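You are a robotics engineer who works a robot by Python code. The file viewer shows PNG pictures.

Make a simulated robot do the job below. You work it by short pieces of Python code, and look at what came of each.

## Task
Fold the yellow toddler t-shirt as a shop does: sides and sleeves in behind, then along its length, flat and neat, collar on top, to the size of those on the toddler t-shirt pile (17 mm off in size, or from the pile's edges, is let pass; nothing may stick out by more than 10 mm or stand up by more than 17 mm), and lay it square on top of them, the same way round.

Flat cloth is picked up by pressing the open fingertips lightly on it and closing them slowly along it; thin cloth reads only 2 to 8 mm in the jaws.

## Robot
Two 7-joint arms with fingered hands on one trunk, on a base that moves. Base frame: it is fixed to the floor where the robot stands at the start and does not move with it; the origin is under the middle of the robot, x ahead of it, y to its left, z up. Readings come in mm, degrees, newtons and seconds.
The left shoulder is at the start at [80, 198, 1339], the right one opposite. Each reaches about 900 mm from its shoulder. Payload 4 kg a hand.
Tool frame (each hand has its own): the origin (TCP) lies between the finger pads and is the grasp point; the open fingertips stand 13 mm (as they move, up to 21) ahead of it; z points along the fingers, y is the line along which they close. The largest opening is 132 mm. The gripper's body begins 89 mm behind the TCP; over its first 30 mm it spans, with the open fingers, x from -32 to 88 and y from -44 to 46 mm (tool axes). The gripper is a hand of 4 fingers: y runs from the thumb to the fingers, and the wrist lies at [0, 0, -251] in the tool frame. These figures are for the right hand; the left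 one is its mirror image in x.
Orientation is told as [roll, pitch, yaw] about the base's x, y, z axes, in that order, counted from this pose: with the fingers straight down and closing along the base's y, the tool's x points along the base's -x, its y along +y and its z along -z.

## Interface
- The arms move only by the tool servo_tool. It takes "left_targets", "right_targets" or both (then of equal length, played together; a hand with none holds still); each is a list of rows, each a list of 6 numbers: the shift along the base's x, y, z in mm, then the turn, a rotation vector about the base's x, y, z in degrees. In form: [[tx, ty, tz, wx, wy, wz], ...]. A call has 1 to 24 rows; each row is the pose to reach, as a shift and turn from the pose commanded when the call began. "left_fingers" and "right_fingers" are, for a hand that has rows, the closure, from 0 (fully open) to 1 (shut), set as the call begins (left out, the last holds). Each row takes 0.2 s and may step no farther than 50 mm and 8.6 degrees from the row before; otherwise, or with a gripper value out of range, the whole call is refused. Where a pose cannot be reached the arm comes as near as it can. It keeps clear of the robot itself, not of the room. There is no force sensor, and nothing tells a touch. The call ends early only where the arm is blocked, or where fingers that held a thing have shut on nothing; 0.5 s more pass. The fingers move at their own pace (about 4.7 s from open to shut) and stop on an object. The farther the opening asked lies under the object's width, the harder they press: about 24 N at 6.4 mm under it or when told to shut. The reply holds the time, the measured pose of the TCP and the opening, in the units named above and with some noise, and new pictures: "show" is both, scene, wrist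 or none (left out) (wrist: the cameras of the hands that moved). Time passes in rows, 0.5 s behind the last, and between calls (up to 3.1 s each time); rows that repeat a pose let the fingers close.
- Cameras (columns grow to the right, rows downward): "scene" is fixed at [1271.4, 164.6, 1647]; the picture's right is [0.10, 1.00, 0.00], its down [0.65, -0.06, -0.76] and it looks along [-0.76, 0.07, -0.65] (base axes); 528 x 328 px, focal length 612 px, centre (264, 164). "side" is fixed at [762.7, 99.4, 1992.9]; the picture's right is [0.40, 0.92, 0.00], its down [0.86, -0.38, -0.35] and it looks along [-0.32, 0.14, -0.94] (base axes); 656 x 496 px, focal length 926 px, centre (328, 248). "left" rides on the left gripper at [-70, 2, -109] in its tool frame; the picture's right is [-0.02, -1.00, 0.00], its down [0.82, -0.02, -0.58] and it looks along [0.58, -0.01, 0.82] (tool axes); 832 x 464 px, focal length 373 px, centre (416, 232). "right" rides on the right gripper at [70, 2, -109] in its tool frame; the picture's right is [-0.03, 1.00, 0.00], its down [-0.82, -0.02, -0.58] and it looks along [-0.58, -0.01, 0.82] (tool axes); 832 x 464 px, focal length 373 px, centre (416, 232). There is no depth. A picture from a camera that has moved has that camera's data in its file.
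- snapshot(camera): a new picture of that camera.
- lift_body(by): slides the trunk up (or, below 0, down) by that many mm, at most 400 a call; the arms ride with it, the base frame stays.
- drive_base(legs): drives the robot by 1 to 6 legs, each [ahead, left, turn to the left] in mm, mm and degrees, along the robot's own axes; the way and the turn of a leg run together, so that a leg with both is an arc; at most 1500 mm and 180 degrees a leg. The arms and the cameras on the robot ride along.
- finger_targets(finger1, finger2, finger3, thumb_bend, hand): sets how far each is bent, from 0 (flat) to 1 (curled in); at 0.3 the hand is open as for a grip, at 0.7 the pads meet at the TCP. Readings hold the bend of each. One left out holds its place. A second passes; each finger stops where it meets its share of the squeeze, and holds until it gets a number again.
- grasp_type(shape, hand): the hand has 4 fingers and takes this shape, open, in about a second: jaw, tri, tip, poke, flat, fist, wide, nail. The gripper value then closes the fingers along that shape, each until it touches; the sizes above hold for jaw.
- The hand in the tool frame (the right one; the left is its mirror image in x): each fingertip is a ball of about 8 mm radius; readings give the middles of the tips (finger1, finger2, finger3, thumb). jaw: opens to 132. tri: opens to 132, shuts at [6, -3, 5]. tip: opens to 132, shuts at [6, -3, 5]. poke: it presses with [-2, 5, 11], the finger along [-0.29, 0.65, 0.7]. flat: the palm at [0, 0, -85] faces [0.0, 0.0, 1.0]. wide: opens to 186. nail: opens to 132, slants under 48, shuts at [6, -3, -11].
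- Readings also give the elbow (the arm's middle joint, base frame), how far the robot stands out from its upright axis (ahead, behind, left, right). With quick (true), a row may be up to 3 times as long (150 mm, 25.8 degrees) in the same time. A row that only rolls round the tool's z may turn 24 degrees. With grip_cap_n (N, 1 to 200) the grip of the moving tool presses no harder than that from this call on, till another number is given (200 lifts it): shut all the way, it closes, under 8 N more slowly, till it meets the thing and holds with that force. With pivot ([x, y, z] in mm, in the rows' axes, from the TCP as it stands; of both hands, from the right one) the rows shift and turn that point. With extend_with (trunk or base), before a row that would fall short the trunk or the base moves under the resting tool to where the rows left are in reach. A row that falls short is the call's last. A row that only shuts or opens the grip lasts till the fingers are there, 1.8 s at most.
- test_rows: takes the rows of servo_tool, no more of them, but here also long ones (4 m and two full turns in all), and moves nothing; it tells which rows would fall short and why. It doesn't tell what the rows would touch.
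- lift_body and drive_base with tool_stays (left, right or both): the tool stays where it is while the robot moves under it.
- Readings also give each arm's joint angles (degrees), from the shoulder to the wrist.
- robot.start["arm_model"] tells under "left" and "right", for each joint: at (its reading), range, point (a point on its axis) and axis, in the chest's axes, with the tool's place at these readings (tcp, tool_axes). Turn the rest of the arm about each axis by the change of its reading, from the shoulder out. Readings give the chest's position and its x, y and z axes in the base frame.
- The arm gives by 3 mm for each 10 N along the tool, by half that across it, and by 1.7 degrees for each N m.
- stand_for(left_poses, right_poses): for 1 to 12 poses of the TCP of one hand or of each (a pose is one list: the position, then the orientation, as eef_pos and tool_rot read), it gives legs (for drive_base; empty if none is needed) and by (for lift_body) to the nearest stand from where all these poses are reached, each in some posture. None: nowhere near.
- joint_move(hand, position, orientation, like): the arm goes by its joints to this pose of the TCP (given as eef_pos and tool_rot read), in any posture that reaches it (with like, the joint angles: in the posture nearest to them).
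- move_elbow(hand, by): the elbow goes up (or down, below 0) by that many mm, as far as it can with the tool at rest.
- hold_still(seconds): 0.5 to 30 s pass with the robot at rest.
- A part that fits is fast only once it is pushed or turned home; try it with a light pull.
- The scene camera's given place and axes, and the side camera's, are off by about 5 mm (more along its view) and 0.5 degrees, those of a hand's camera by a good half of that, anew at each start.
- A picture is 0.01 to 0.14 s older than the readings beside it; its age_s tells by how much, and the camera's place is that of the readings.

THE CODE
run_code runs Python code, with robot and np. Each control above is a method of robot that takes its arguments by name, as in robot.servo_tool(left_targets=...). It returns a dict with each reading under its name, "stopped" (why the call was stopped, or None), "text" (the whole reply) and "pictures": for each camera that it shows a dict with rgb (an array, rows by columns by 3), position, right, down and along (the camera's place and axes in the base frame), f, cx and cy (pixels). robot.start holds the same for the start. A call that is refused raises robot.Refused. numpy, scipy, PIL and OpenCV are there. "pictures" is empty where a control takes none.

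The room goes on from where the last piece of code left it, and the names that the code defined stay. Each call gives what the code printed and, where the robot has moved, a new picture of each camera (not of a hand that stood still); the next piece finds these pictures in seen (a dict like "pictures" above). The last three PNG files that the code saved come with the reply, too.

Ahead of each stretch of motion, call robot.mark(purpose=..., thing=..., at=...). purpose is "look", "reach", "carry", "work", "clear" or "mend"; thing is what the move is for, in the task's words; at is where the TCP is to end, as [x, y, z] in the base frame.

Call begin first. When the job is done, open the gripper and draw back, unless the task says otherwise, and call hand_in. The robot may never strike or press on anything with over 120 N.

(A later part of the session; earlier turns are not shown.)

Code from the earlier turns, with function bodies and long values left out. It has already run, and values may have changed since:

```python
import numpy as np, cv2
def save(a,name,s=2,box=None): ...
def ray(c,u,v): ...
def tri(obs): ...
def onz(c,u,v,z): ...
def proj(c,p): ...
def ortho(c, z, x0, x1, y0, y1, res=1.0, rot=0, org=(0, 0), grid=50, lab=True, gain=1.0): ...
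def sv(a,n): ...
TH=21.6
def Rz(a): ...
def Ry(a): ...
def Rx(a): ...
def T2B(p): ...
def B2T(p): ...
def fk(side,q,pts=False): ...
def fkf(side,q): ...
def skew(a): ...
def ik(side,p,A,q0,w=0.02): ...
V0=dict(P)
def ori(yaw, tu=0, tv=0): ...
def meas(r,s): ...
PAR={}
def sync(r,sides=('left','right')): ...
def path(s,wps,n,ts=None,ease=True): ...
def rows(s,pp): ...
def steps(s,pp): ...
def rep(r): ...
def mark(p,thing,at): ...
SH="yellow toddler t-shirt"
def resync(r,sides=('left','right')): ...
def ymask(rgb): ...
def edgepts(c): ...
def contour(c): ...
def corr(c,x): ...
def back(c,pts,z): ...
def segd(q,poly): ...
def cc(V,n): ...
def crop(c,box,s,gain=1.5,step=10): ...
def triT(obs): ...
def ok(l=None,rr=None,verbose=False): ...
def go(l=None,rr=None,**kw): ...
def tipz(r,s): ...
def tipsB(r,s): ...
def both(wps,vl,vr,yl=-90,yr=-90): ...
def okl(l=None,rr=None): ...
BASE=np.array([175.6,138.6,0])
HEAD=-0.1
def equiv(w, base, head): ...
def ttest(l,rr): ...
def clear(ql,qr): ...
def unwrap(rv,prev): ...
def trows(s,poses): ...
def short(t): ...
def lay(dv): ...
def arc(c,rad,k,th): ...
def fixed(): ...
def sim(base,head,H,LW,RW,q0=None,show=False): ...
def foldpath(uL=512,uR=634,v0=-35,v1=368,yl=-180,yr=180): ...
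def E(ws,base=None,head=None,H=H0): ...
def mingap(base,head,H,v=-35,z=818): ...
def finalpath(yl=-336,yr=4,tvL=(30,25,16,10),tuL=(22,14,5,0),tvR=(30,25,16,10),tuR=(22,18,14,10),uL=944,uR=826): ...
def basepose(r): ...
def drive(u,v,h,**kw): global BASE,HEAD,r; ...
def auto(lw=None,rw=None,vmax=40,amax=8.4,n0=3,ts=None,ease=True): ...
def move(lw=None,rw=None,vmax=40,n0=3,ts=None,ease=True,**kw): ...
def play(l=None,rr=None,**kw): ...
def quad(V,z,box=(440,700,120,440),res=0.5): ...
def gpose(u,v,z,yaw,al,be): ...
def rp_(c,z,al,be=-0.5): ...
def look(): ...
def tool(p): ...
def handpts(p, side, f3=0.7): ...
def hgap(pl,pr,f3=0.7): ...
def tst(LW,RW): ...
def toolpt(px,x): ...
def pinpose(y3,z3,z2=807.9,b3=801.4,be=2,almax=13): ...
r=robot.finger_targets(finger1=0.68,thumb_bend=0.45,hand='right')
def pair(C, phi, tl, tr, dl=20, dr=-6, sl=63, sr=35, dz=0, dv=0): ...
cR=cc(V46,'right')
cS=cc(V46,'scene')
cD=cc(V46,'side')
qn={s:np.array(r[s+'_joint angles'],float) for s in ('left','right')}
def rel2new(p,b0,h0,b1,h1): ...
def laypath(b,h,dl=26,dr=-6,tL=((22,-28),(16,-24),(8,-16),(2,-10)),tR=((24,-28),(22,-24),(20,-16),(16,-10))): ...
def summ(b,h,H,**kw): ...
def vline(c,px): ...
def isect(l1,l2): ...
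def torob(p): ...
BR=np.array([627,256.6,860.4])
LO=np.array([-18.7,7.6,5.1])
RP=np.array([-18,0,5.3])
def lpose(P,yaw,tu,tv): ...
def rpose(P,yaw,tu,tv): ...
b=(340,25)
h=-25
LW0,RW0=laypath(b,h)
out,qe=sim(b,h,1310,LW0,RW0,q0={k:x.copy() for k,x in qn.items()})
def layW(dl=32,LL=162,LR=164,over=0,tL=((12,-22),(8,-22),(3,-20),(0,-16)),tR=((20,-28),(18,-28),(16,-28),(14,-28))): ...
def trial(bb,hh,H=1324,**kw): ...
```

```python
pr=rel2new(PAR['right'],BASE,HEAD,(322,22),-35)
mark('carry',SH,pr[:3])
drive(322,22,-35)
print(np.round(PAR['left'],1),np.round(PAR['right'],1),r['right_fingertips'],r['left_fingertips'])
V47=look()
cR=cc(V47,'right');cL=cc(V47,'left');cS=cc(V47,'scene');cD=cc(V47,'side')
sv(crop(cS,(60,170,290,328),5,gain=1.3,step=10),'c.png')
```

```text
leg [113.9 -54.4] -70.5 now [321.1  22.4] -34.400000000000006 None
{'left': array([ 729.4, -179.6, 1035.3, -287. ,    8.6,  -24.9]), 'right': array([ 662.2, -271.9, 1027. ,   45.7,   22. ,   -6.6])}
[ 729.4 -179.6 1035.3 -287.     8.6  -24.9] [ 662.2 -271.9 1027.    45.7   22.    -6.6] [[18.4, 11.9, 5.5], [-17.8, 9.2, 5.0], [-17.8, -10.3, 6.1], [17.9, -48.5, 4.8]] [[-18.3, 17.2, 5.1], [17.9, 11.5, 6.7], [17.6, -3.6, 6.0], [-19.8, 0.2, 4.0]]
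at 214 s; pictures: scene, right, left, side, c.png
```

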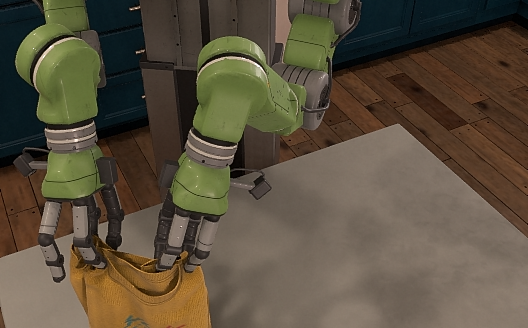

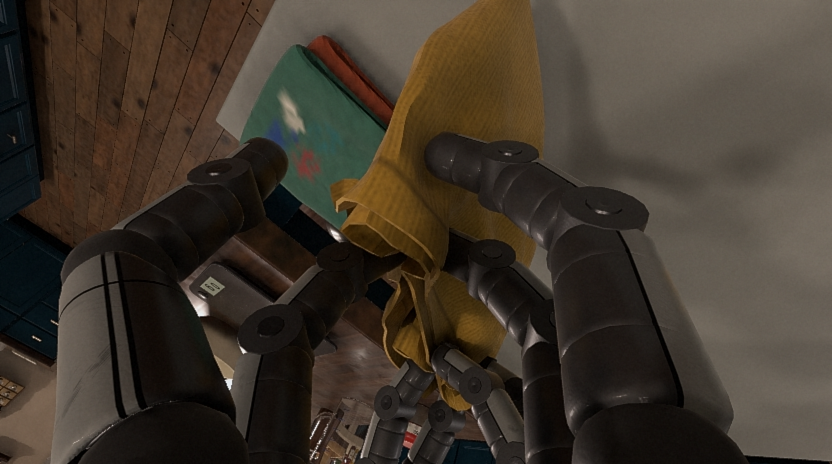

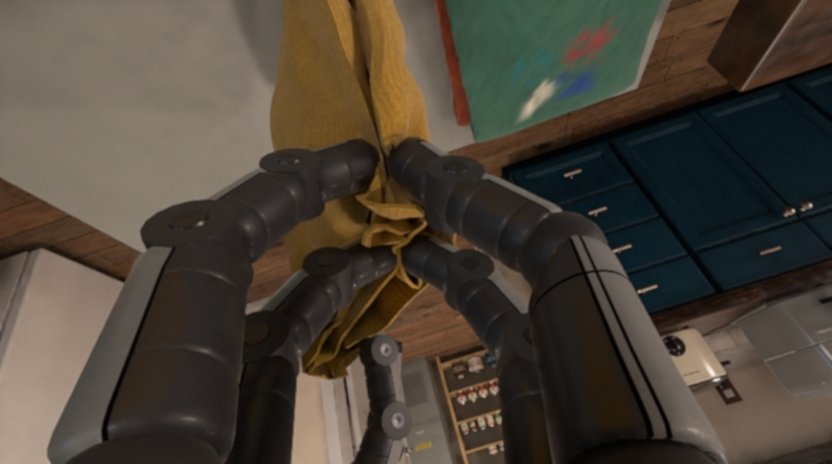

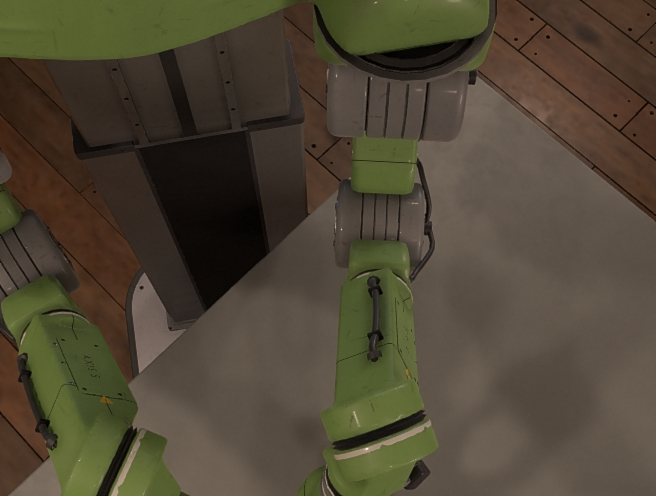

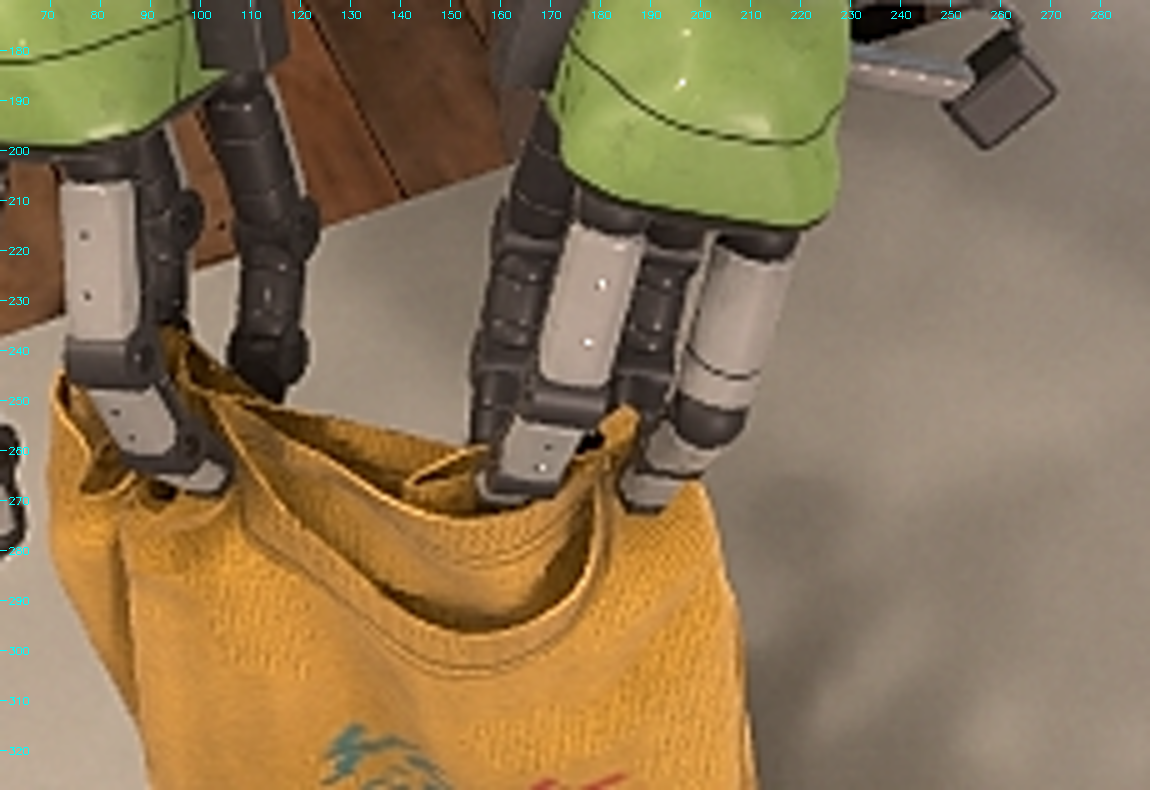

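```python
import cv2
TL=[B2T(p) for p in tipsB(r,'left')];TR=[B2T(p) for p in tipsB(r,'right')]
PLo=(TL[0]+TL[3])/2;PLi=(TL[1]+TL[2])/2;PRp=(TR[1]+TR[2])/2
print(np.round(PLo,1),np.round(PLi,1),np.round(PRp,1))
e=PLo-PRp;e[2]=0;d=np.linalg.norm(e);e/=d;print(d,np.degrees(np.arctan2(e[1],e[0])))
nrm=np.array([e[1],-e[0],0]);print(nrm)
def planeview(c,org,ex,ey,x0,x1,y0,y1,res=0.25,gain=1.3):
    X,Y=np.meshgrid(np.arange(x0,x1,res),np.arange(y1,y0,-res))
    P=org+X[...,None]*ex+Y[...,None]*ey
    Pb=P.reshape(-1,3)@Rz(TH).T
    D=Pb-np.array(c['position'])
    z=D@np.array(c['along']);x=c['cx']+c['f']*(D@np.array(c['right']))/z;y=c['cy']+c['f']*(D@np.array(c['down']))/z
    im=cv2.remap(c['rgb'],x.reshape(X.shape).astype(np.float32),y.reshape(X.shape).astype(np.float32),cv2.INTER_CUBIC)
    im=np.clip(im*gain,0,255).astype(np.uint8)
    for g in range(int(np.ceil(x0/20))*20,int(x1),20):
        k=int((g-x0)/res);im[:,k]=im[:,k]//2+100;cv2.putText(im,str(g),(k+2,12),0,0.4,(0,255,255),1)
    for g in range(int(np.ceil(y0/20))*20,int(y1),20):
        k=min(int((y1-g)/res),im.shape[0]-1);im[k]=im[k]//2+100;cv2.putText(im,str(g),(2,k-2),0,0.4,(0,255,255),1)
    return im
print(np.allclose(T2B([500,100,800]),Rz(TH)@np.array([500,100,800.])),proj(cS,T2B(PLo)),proj(cS,T2B(PRp)),proj(cS,T2B(PLi)))
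org=np.r_[PRp[:2],0]+nrm*8
sv(planeview(cS,org,e,np.array([0,0,1.]),-90,170,880,1080),'a.png')
sv(ortho(cR,835,760,1020,-420,-120,res=0.33,rot=TH,grid=20,gain=1.8),'b.png')
sv(ortho(cL,835,760,1020,-420,-120,res=0.33,rot=TH,grid=20,gain=1.8),'c.png')
```

```text
[ 727.4 -162.9 1022.1] [ 721.5 -197.2 1035.1] [ 676.2 -259.6 1025.2]
109.47768063782316 62.13414432355048
[ 0.9 -0.5  0. ]
True [189.  264.1] [105.8 261.2] [161.7 263.8]
at 214 s; pictures: a.png, b.png, c.png
```

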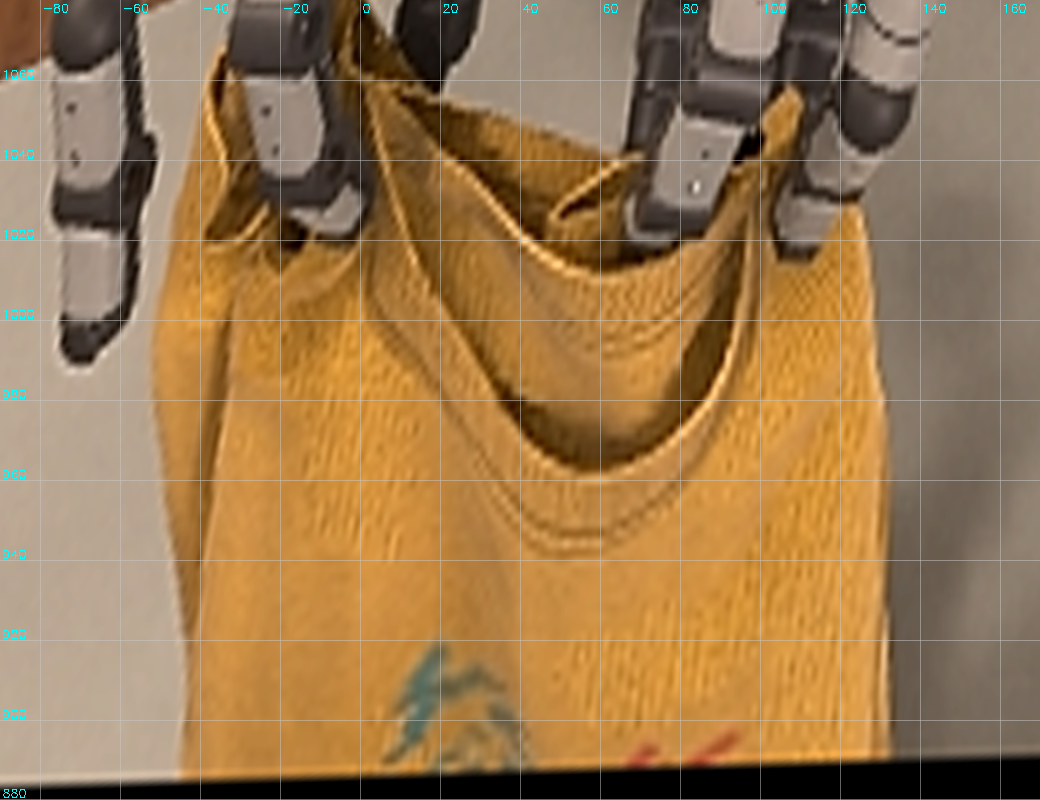

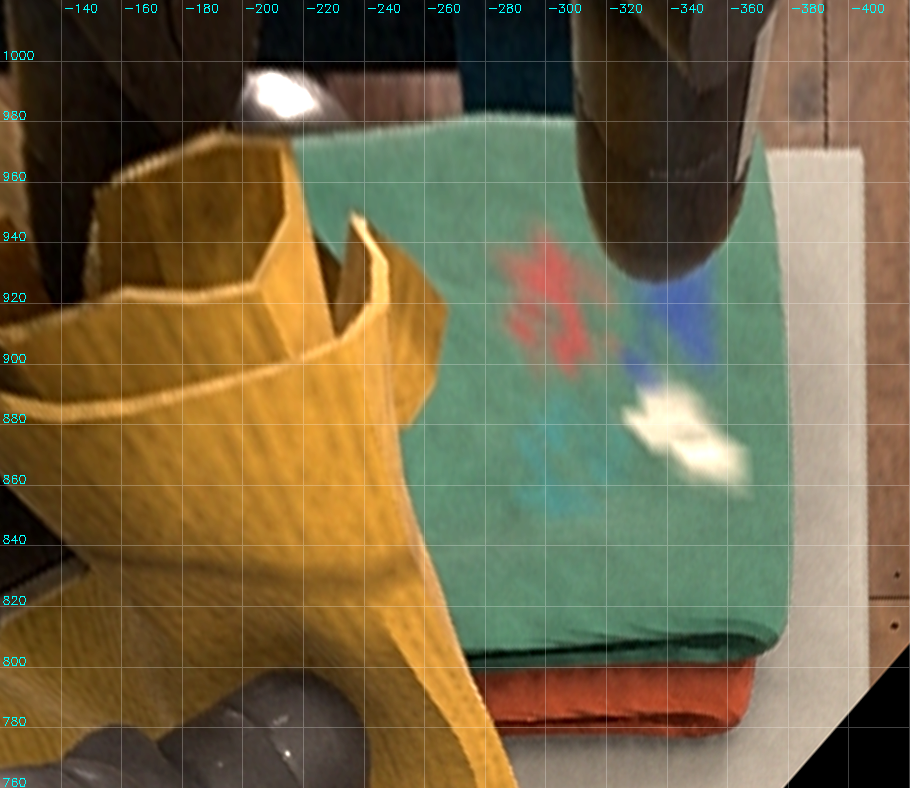

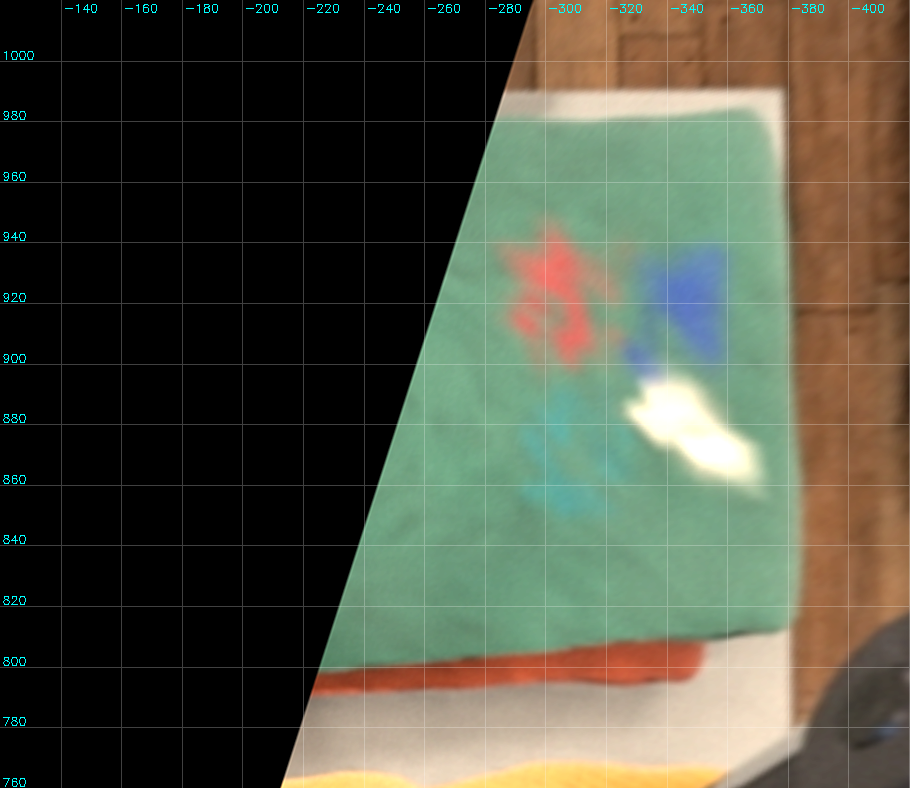

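```python
sv(ortho(cc(V0,'side'),803,380,1020,-250,470,res=0.7,rot=TH,grid=50,gain=1.3),'a.png')
sv(crop(cL,(240,0,480,300),4,gain=1.8,step=20),'b.png')
sv(crop(cR,(300,0,600,440),3,gain=2.0,step=20),'c.png')
```

```text
at 214 s; pictures: a.png, b.png, c.png
```

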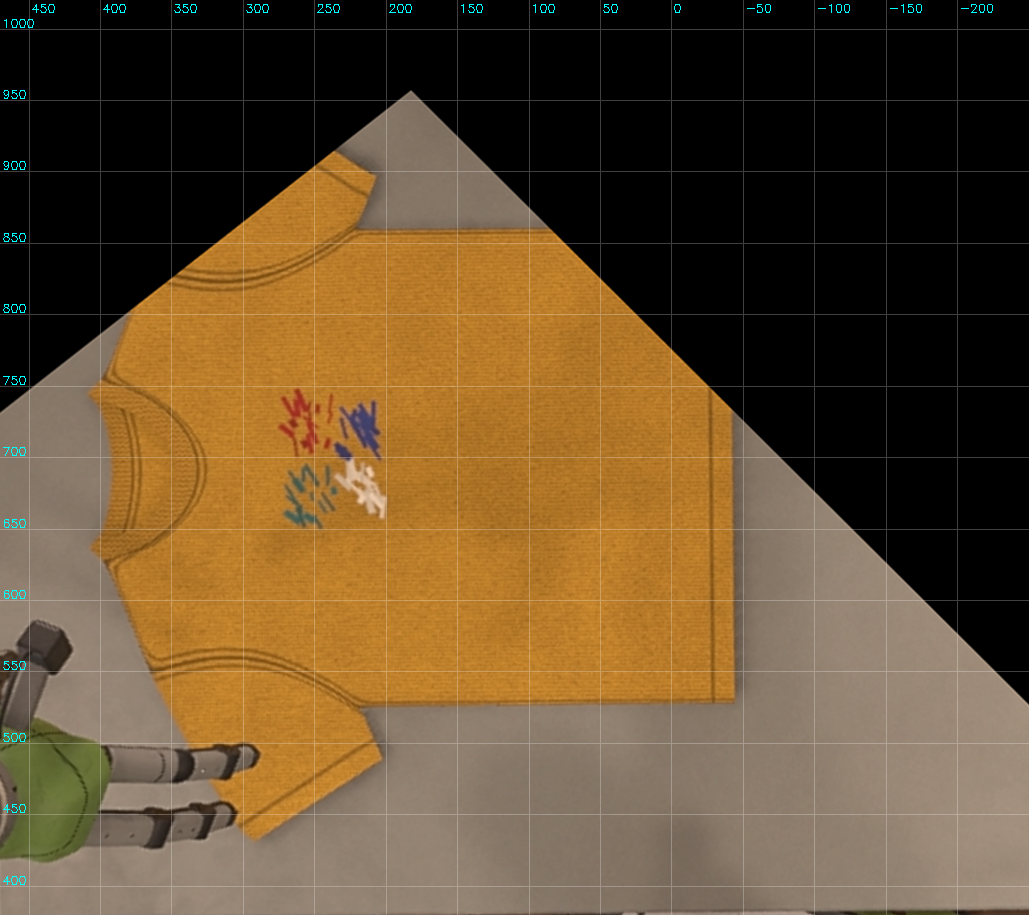

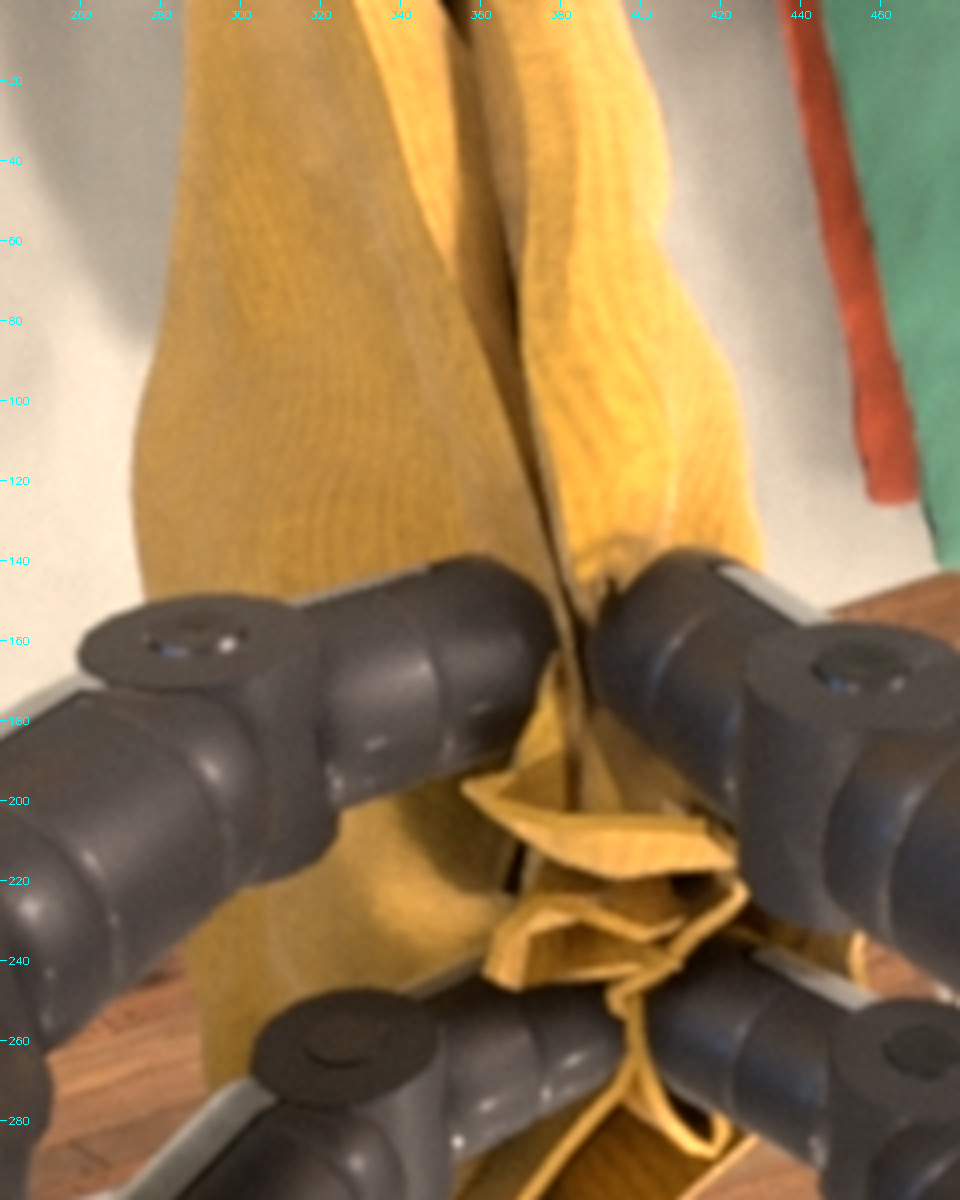

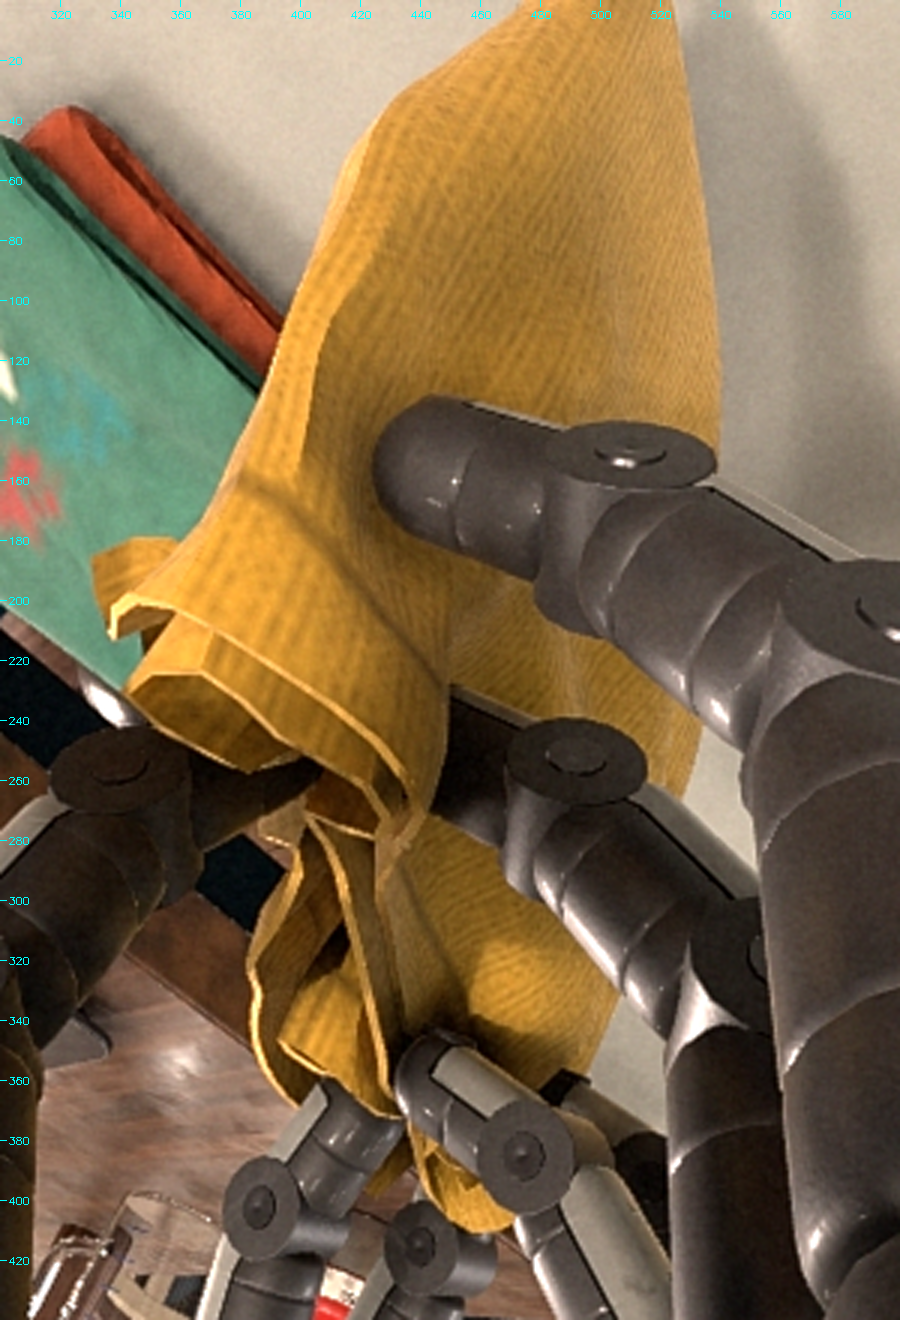

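```python
mark('carry',SH,PAR['left'][:3])
r=robot.finger_targets(finger2=0.58,finger3=0.45,hand='left')
print(r['stopped'],r['left_bend'],r['left_fingertips'],r['left_opening'])
V48=look()
cR=cc(V48,'right');cL=cc(V48,'left');cS=cc(V48,'scene');cD=cc(V48,'side')
sv(planeview(cS,org,e,np.array([0,0,1.]),-90,170,880,1080),'a.png')
sv(crop(cL,(240,60,560,400),3,gain=1.8,step=20),'b.png')
```

```text
None [0.65, 0.57, 0.58, 0.7] [[-18.3, 17.2, 5.1], [18.2, 29.0, 5.1], [18.3, -28.1, 7.1], [-19.8, 0.2, 4.0]] 2.1
at 216 s; pictures: scene, side, a.png, b.png
```

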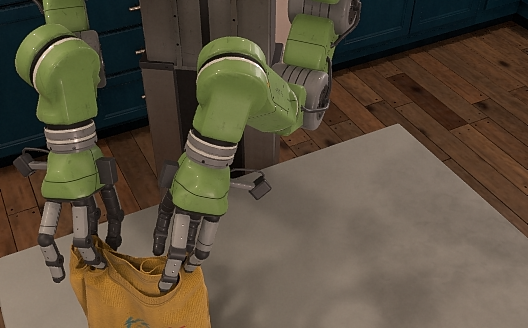

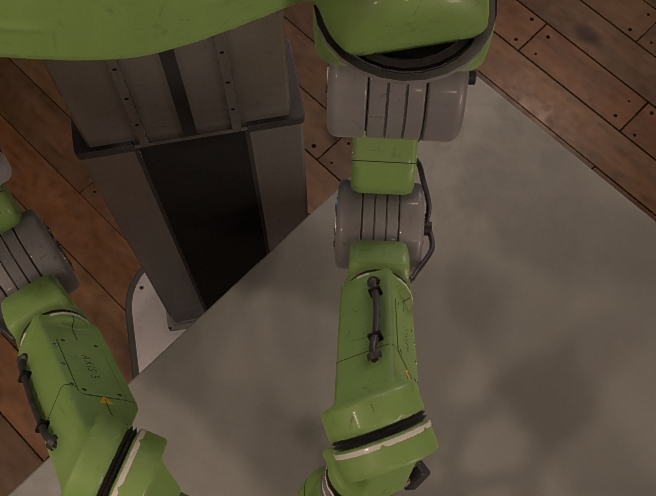

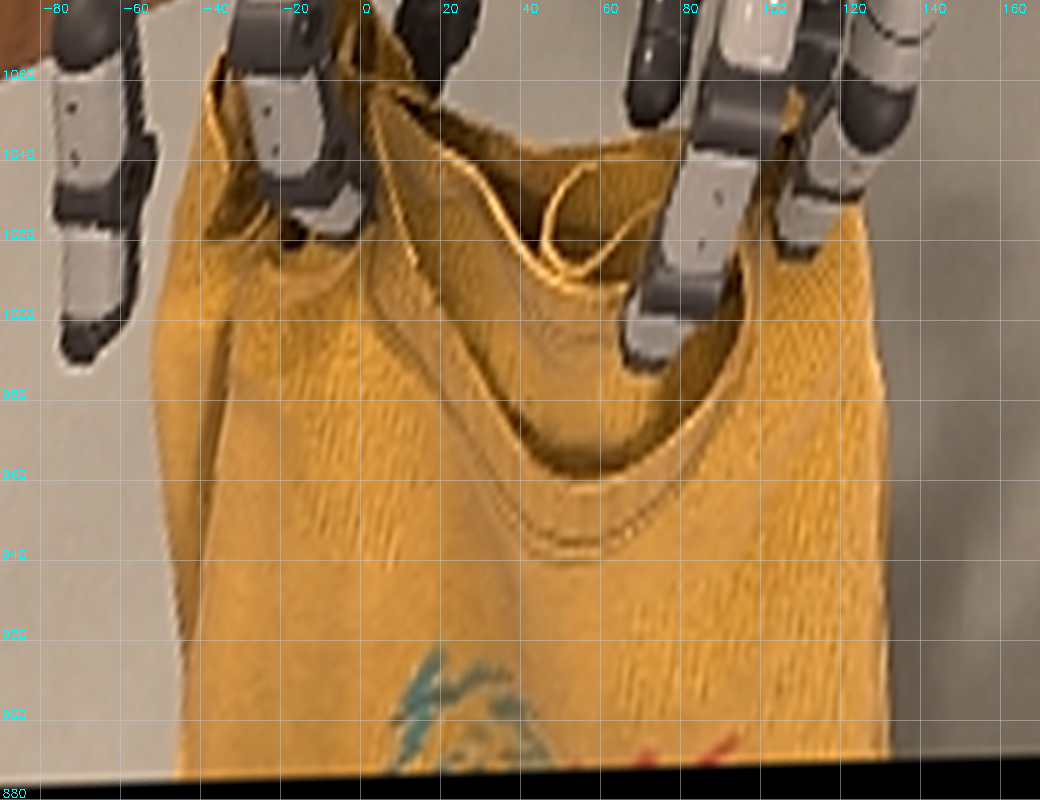

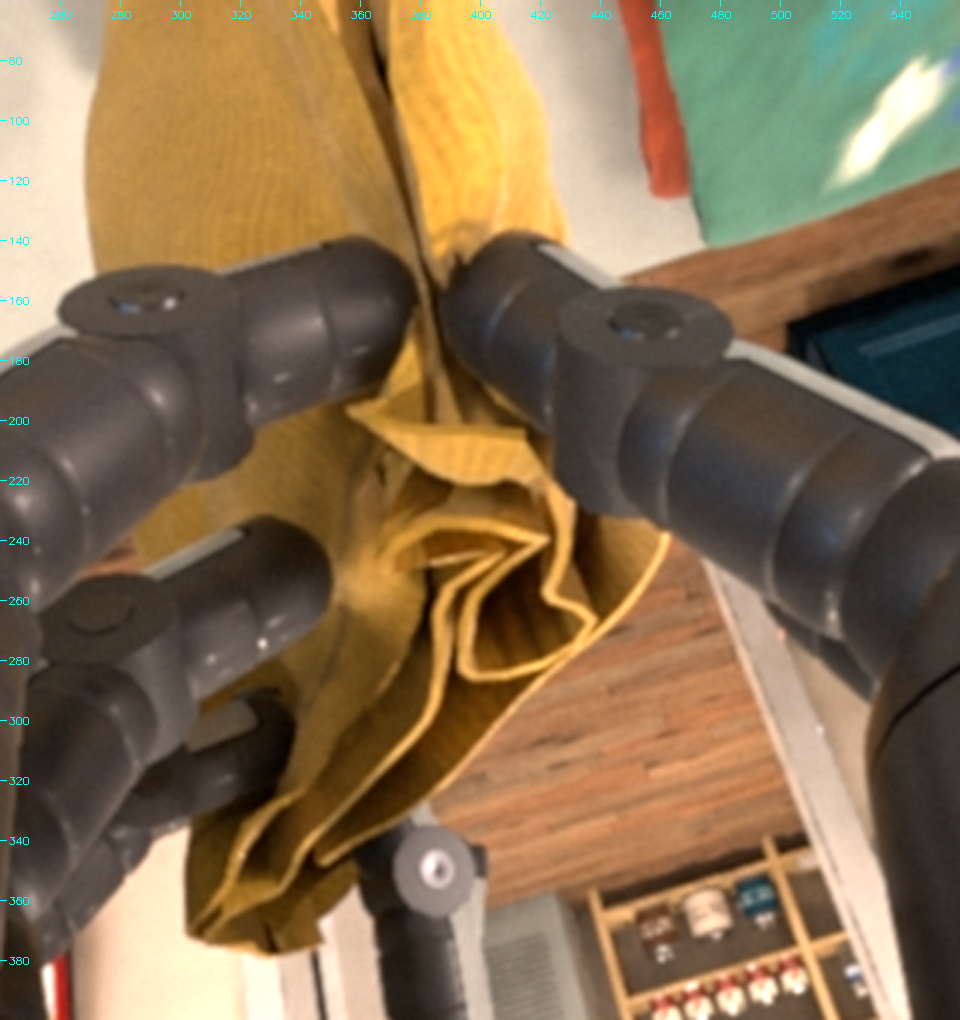

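```python
LO=np.array([-19.0,8.7,4.6]);RP=np.array([-17.8,-0.5,5.5])
pL=np.r_[PRp[:2],0]+e*115+[0,0,1042]
lw=lpose(pL,-290,12,-27)
mark('carry',SH,lw[:3])
move([lw],None,n0=3)
V49=look()
cR=cc(V49,'right');cL=cc(V49,'left');cS=cc(V49,'scene');cD=cc(V49,'side')
sv(planeview(cS,org,e,np.array([0,0,1.]),-90,170,880,1100),'a.png')
sv(crop(cL,(240,60,560,400),3,gain=1.8,step=20),'b.png')
sv(crop(cR,(300,0,600,440),3,gain=2.0,step=20),'c.png')
```

```text
rows 3
t 216.9 stopped None chest z 1323.8
left [ 731.1 -174.9 1055.6] err [ 0.5 -0.6 -0.2] aerr [ 0.1 -0.  -0.1] open 2.1 q [ -14.  -35.   74.   99.   62. -139.  -91.]
   tips y [ 17.2  30.5 -49.4   0.2] z [5.1 5.1 4.9 4. ] lowest [1030.9 1039.4 1065.8 1036.9] bend [0.65, 0.57, 0.45, 0.7]
right [ 662.6 -272.6 1026.8] err [ 0.4 -0.7 -0.2] aerr [0.1 0.1 0. ] open 45.8 q [-23. -42.  87.  82. 131. 131. -17.]
   tips y [ 11.9   9.2 -10.3 -48.5] z [5.5 5.  6.1 4.8] lowest [1006.4 1014.2 1019.9 1027.9] bend [0.68, 0.69, 0.69, 0.46]
at 218 s; pictures: scene, left, side, a.png, b.png, c.png
```

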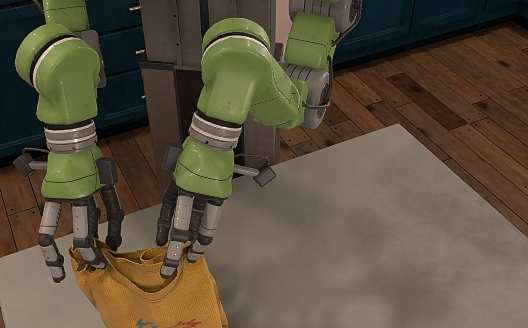

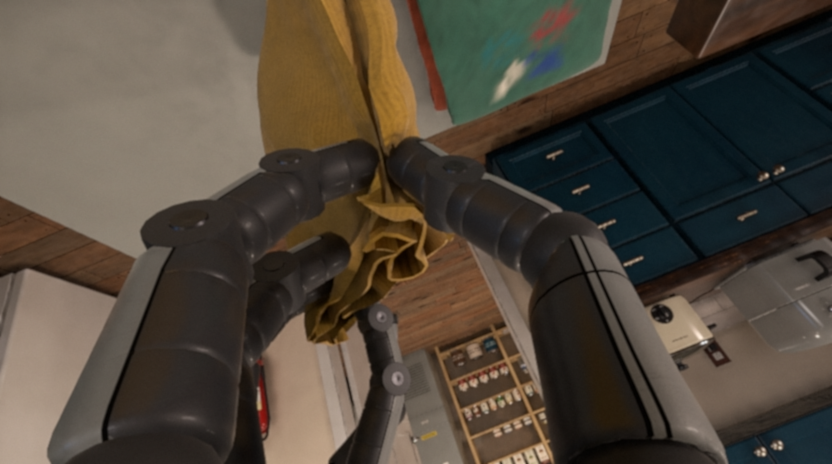

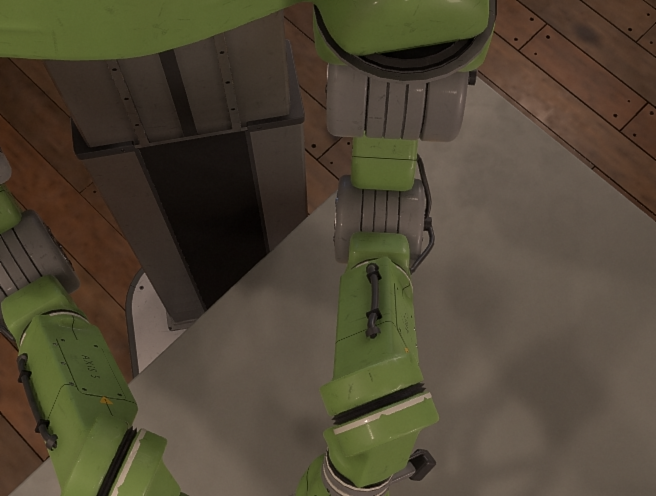

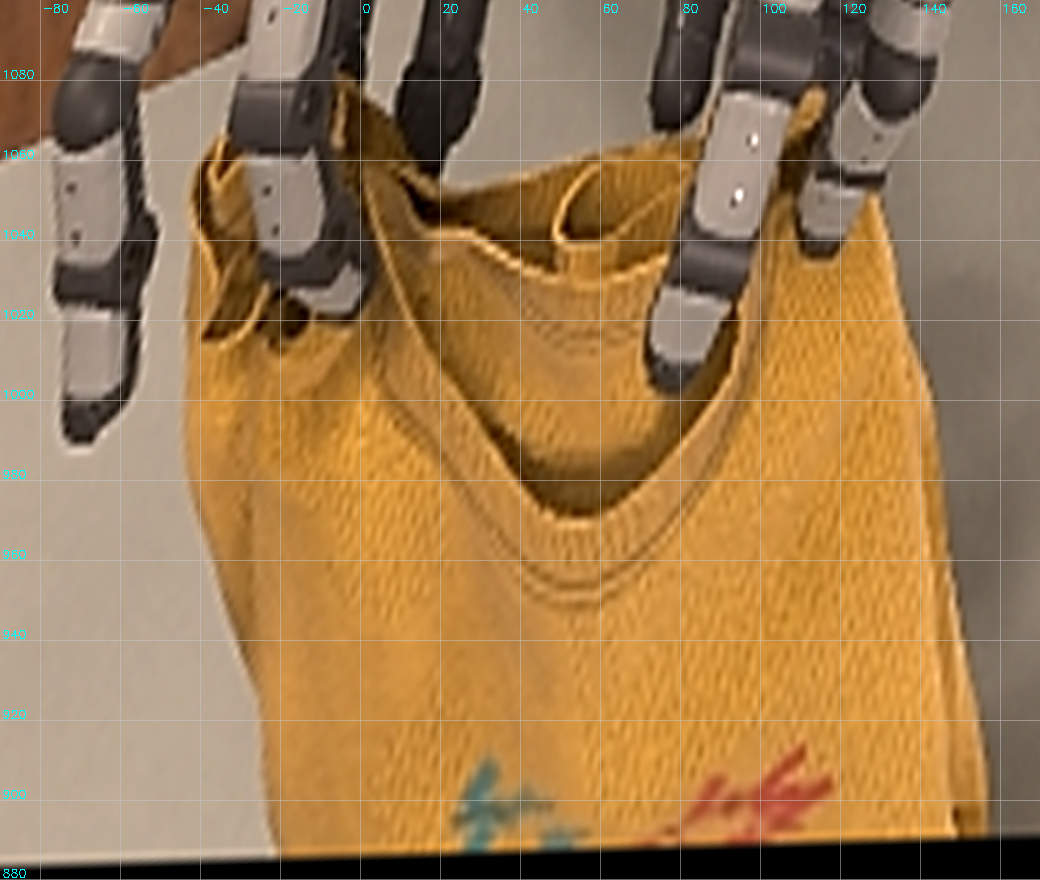

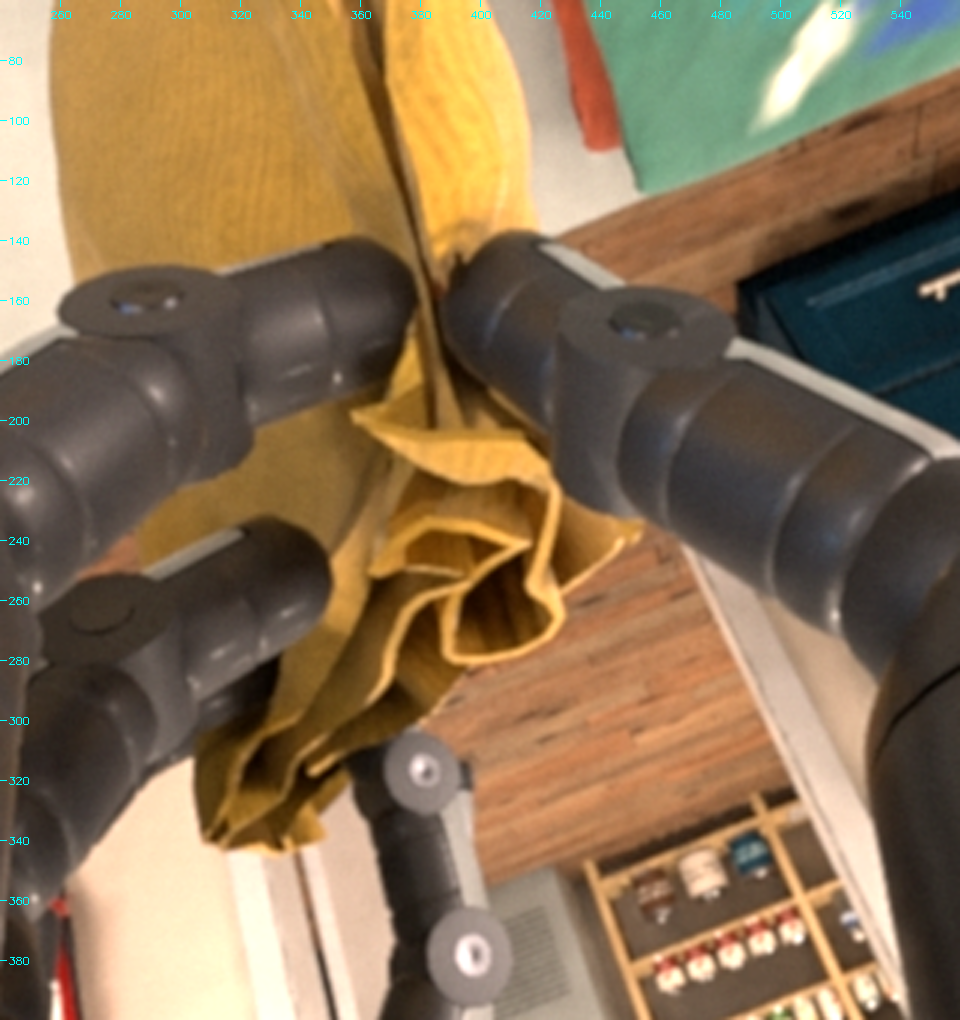

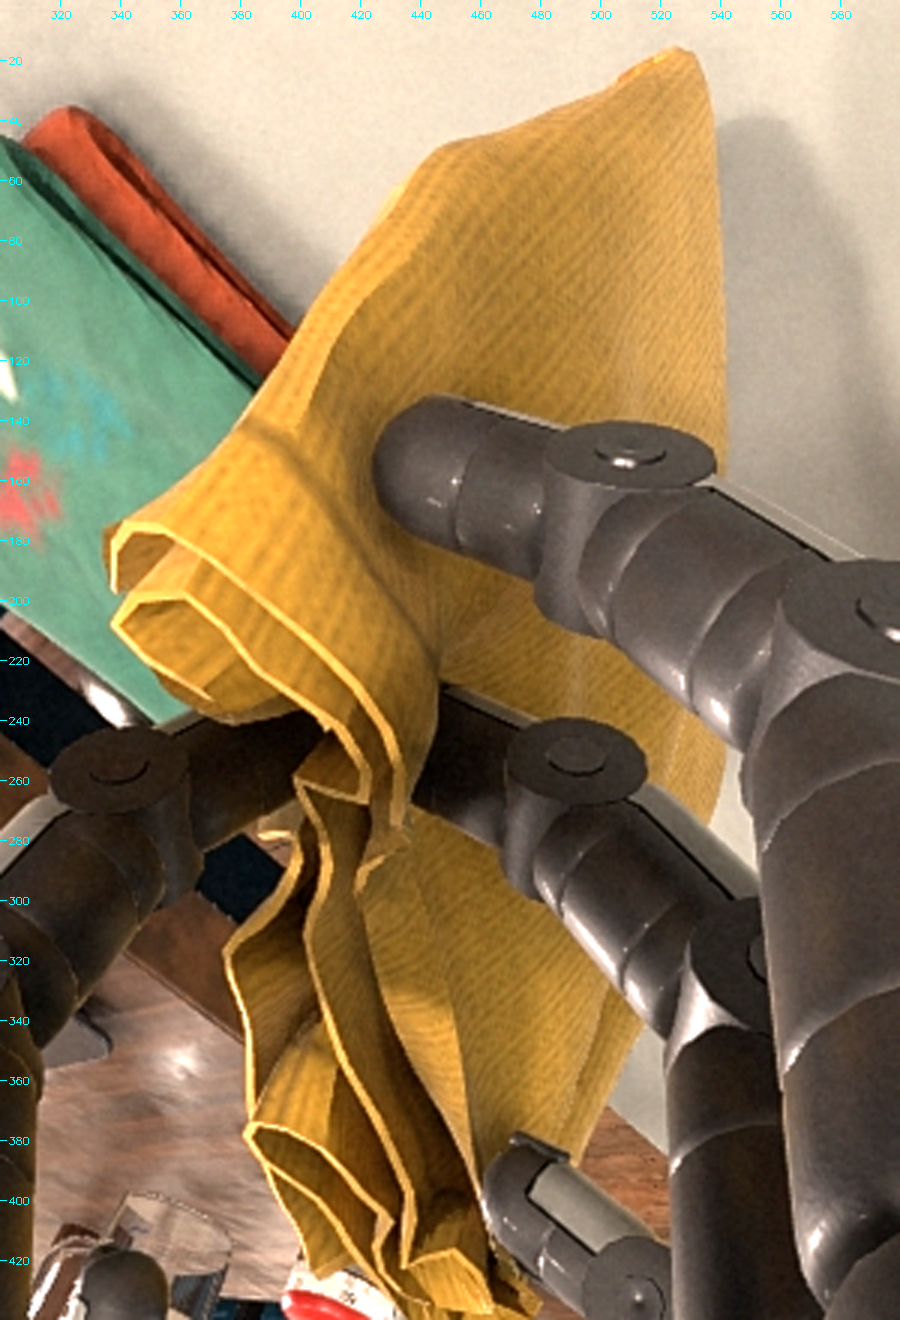

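```python
TL=[B2T(p) for p in tipsB(r,'left')];TR=[B2T(p) for p in tipsB(r,'right')]
PLo=(TL[0]+TL[3])/2;PRp=(TR[1]+TR[2])/2
def loc(p): return np.round([(p-PRp)@e,(p-PRp)@nrm,p[2]],1)
print('L',loc(PLo))
def onray(c,px,P0,dist,z0=780,z1=930):
    zs=np.arange(z0,z1,1.);Ps=np.array([back(c,[px],z)[0] for z in zs]);k=np.argmin(abs(np.linalg.norm(Ps-P0,axis=1)-dist));return Ps[k]
BRc=onray(cR,(527,18),PRp,174.5);print('BR',loc(BRc))
for px in [(542,215),(542,235),(541,255),(538,272)]:
    P=onray(cR,px,BRc,183);print(px,loc(P),round(np.linalg.norm(P-PLo)),proj(cS,T2B(P)),proj(cL,T2B(P)))
print(proj(cS,T2B(BRc)),proj(cL,T2B(BRc)))
sv(crop(cS,(150,230,250,328),10,gain=1.3,step=10),'a.png')
sv(crop(cR,(480,150,600,400),5,gain=2.0,step=20),'c.png')
```

```text
L [ 115.2    0.1 1041.9]
BR [-25.2 -20.6 854. ]
(542, 215) [155.7 -11.3 831. ] 215 [228.8 339.6] [ 262.1 -185.1]
(542, 235) [157.4 -14.2 857. ] 190 [229.5 328.2] [ 261.3 -178.5]
(541, 255) [155.3 -16.6 884. ] 164 [227.6 316.3] [ 262.2 -157.8]
(538, 272) [149.9 -17.6 908. ] 139 [223.4 306. ] [ 266.8 -124.3]
[110.3 323.7] [267.2 125.4]
at 218 s; pictures: a.png, c.png
```

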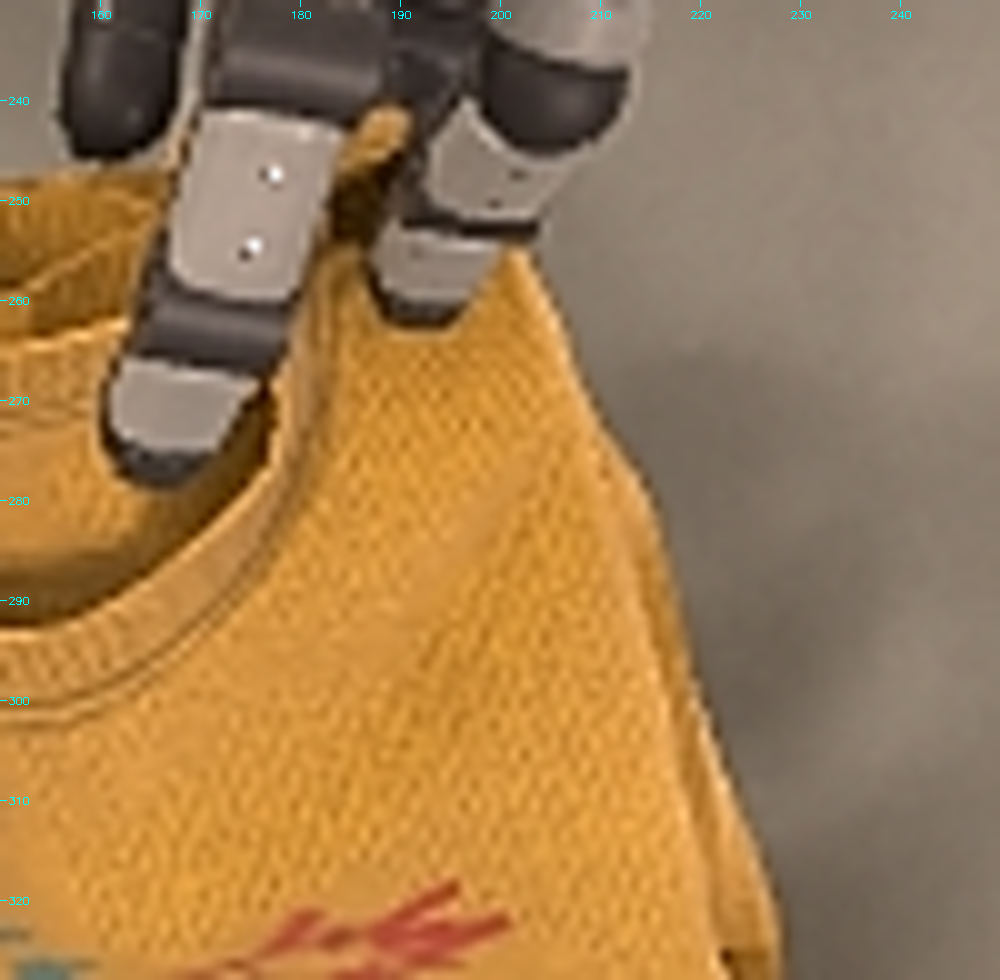

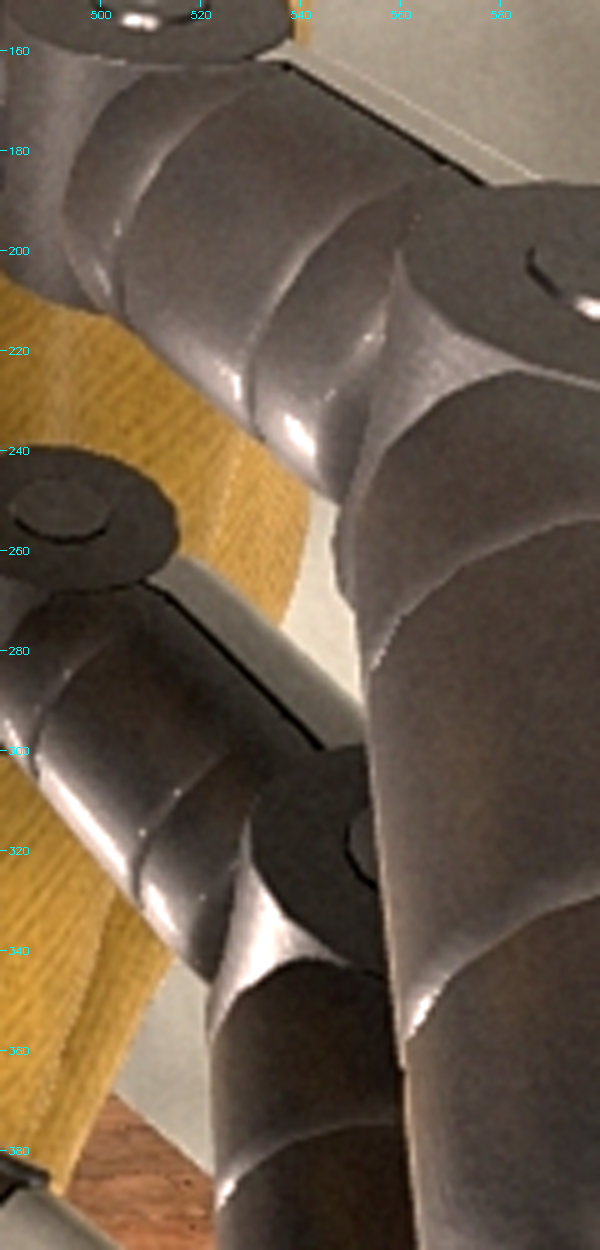

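```python
F0=np.array([898.5,-379.]);aP=np.array([-0.065,0.998]);eP=np.array([0.998,0.065])
def lay(s,h,tl,tr,yl=-325,yr=-3,dl=(0,0,0),dr=(0,0,0)):
    pl=np.r_[F0+aP*(s+2.5*min(1,max(0,s/160))+dl[1])+eP*(71+dl[0]),836+h+2.5*min(1,h/170)+dl[2]]
    pr=np.r_[F0+aP*(s+dr[1])+eP*(-45+dr[0]),836+h+dr[2]]
    return lpose(pl,yl,*tl),rpose(pr,yr,*tr)
def midpose(C,phi,zl,zr,tl,tr,yl,yr):
    ee=np.array([np.cos(np.radians(phi)),np.sin(np.radians(phi))])
    return lpose(np.r_[np.array(C)+ee*58,zl],yl,*tl),rpose(np.r_[np.array(C)-ee*58,zr],yr,*tr)
AP=[midpose((790,-320),38,1034,1029,(17,-28),(25,-16),-304,27),
    midpose((885,-415),11,1031,1028,(20,-30),(26,-26),-321,3),
    lay(-48,161,(20,-30),(26,-28))]
LY=[lay(25,156,(17,-28),(25,-27)),lay(80,125,(12,-24),(22,-24)),lay(128,76,(6,-20),(18,-20)),lay(150,42,(2,-17),(15,-16)),lay(158,26,(1,-15),(13,-14))]
for x,y in AP+LY: print(np.round(x),np.round(y),hgap(x,y)[0])
print(tst([x for x,y in AP+LY],[y for x,y in AP+LY]))
qn={s:np.array(r[s+'_joint angles'],float) for s in ('left','right')}
o=sim(BASE[:2],HEAD,1324,[x for x,y in AP+LY],[y for x,y in AP+LY],q0={k:x.copy() for k,x in qn.items()},show=True)
```

```text
[ 831. -301. 1047. -304.   17.  -28.] [ 727. -364. 1029.   27.   25.  -16.] 43.8
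[ 932. -420. 1041. -321.   20.  -30.] [ 810. -428. 1026.    3.   26.  -26.] 33.4
[ 961. -438. 1009. -325.   20.  -30.] [ 838. -430.  994.   -3.   26.  -28.] 31.2
[ 956. -364. 1004. -325.   17.  -28.] [ 834. -357.  989.   -3.   25.  -27.] 32.9
[ 953. -309.  972. -325.   12.  -24.] [ 830. -301.  959.   -3.   22.  -24.] 36.1
[ 950. -260.  923. -325.    6.  -20.] [ 827. -253.  911.   -3.   18.  -20.] 40.1
[ 949. -238.  888. -325.    2.  -17.] [ 825. -231.  878.   -3.   15.  -16.] 42.1
[ 948. -231.  871. -325.    1.  -15.] [ 825. -223.  863.   -3.   13.  -14.] 42.3
(True, 'every row is in reach')
[ 831. -301. 1047.] L [ -17.    2.   53.   75.   45. -121. -115.] 0 0 425 R [-16. -21.  76.  71. 133. 119.  -2.] 0 0 374 (54, 4, 4)
[ 932. -420. 1041.] L [ -17.   37.   28.   49.   30.  -94. -145.] 0 0 569 R [-16.   1.  60.  59. 133. 105.  26.] 0 0 460 (31, 2, 3)
[ 961. -438. 1009.] L [ -16.   47.   17.   40.   26.  -82. -156.] 0 0 606 R [-18.   7.  52.  56. 135.  96.  38.] 0 0 493 (17, 2, 3)
[ 956. -364. 1004.] L [ -11.   32.   28.   52.   36.  -97. -155.] 0 0 561 R [-26.   2.  55.  58. 128. 102.  43.] 0 0 478 (12, 2, 2)
[ 953. -309.  972.] L [  -6.   27.   31.   54.   43. -105. -157.] 0 0 549 R [-32.   2.  53.  56. 125. 106.  49.] 0 0 487 (7, 2, 2)
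[ 950. -260.  923.] L [  -2.   25.   30.   52.   47. -109. -161.] 0 0 557 R [-36.   5.  48.  52. 127. 106.  56.] 0 0 512 (1, 2, 3)
[ 949. -238.  888.] L [  -0.   27.   27.   48.   48. -109. -164.] 0 0 573 R [-37.   9.  44.  49. 131. 105.  59.] 0 0 532 (2, 2, 3)
[ 948. -231.  871.] L [   0.   28.   25.   46.   47. -109. -165.] 0 0 581 R [-37.  11.  41.  47. 133. 105.  60.] 0 0 543 (-2, 2, 3)
at 218 s; pictures: scene, side
```

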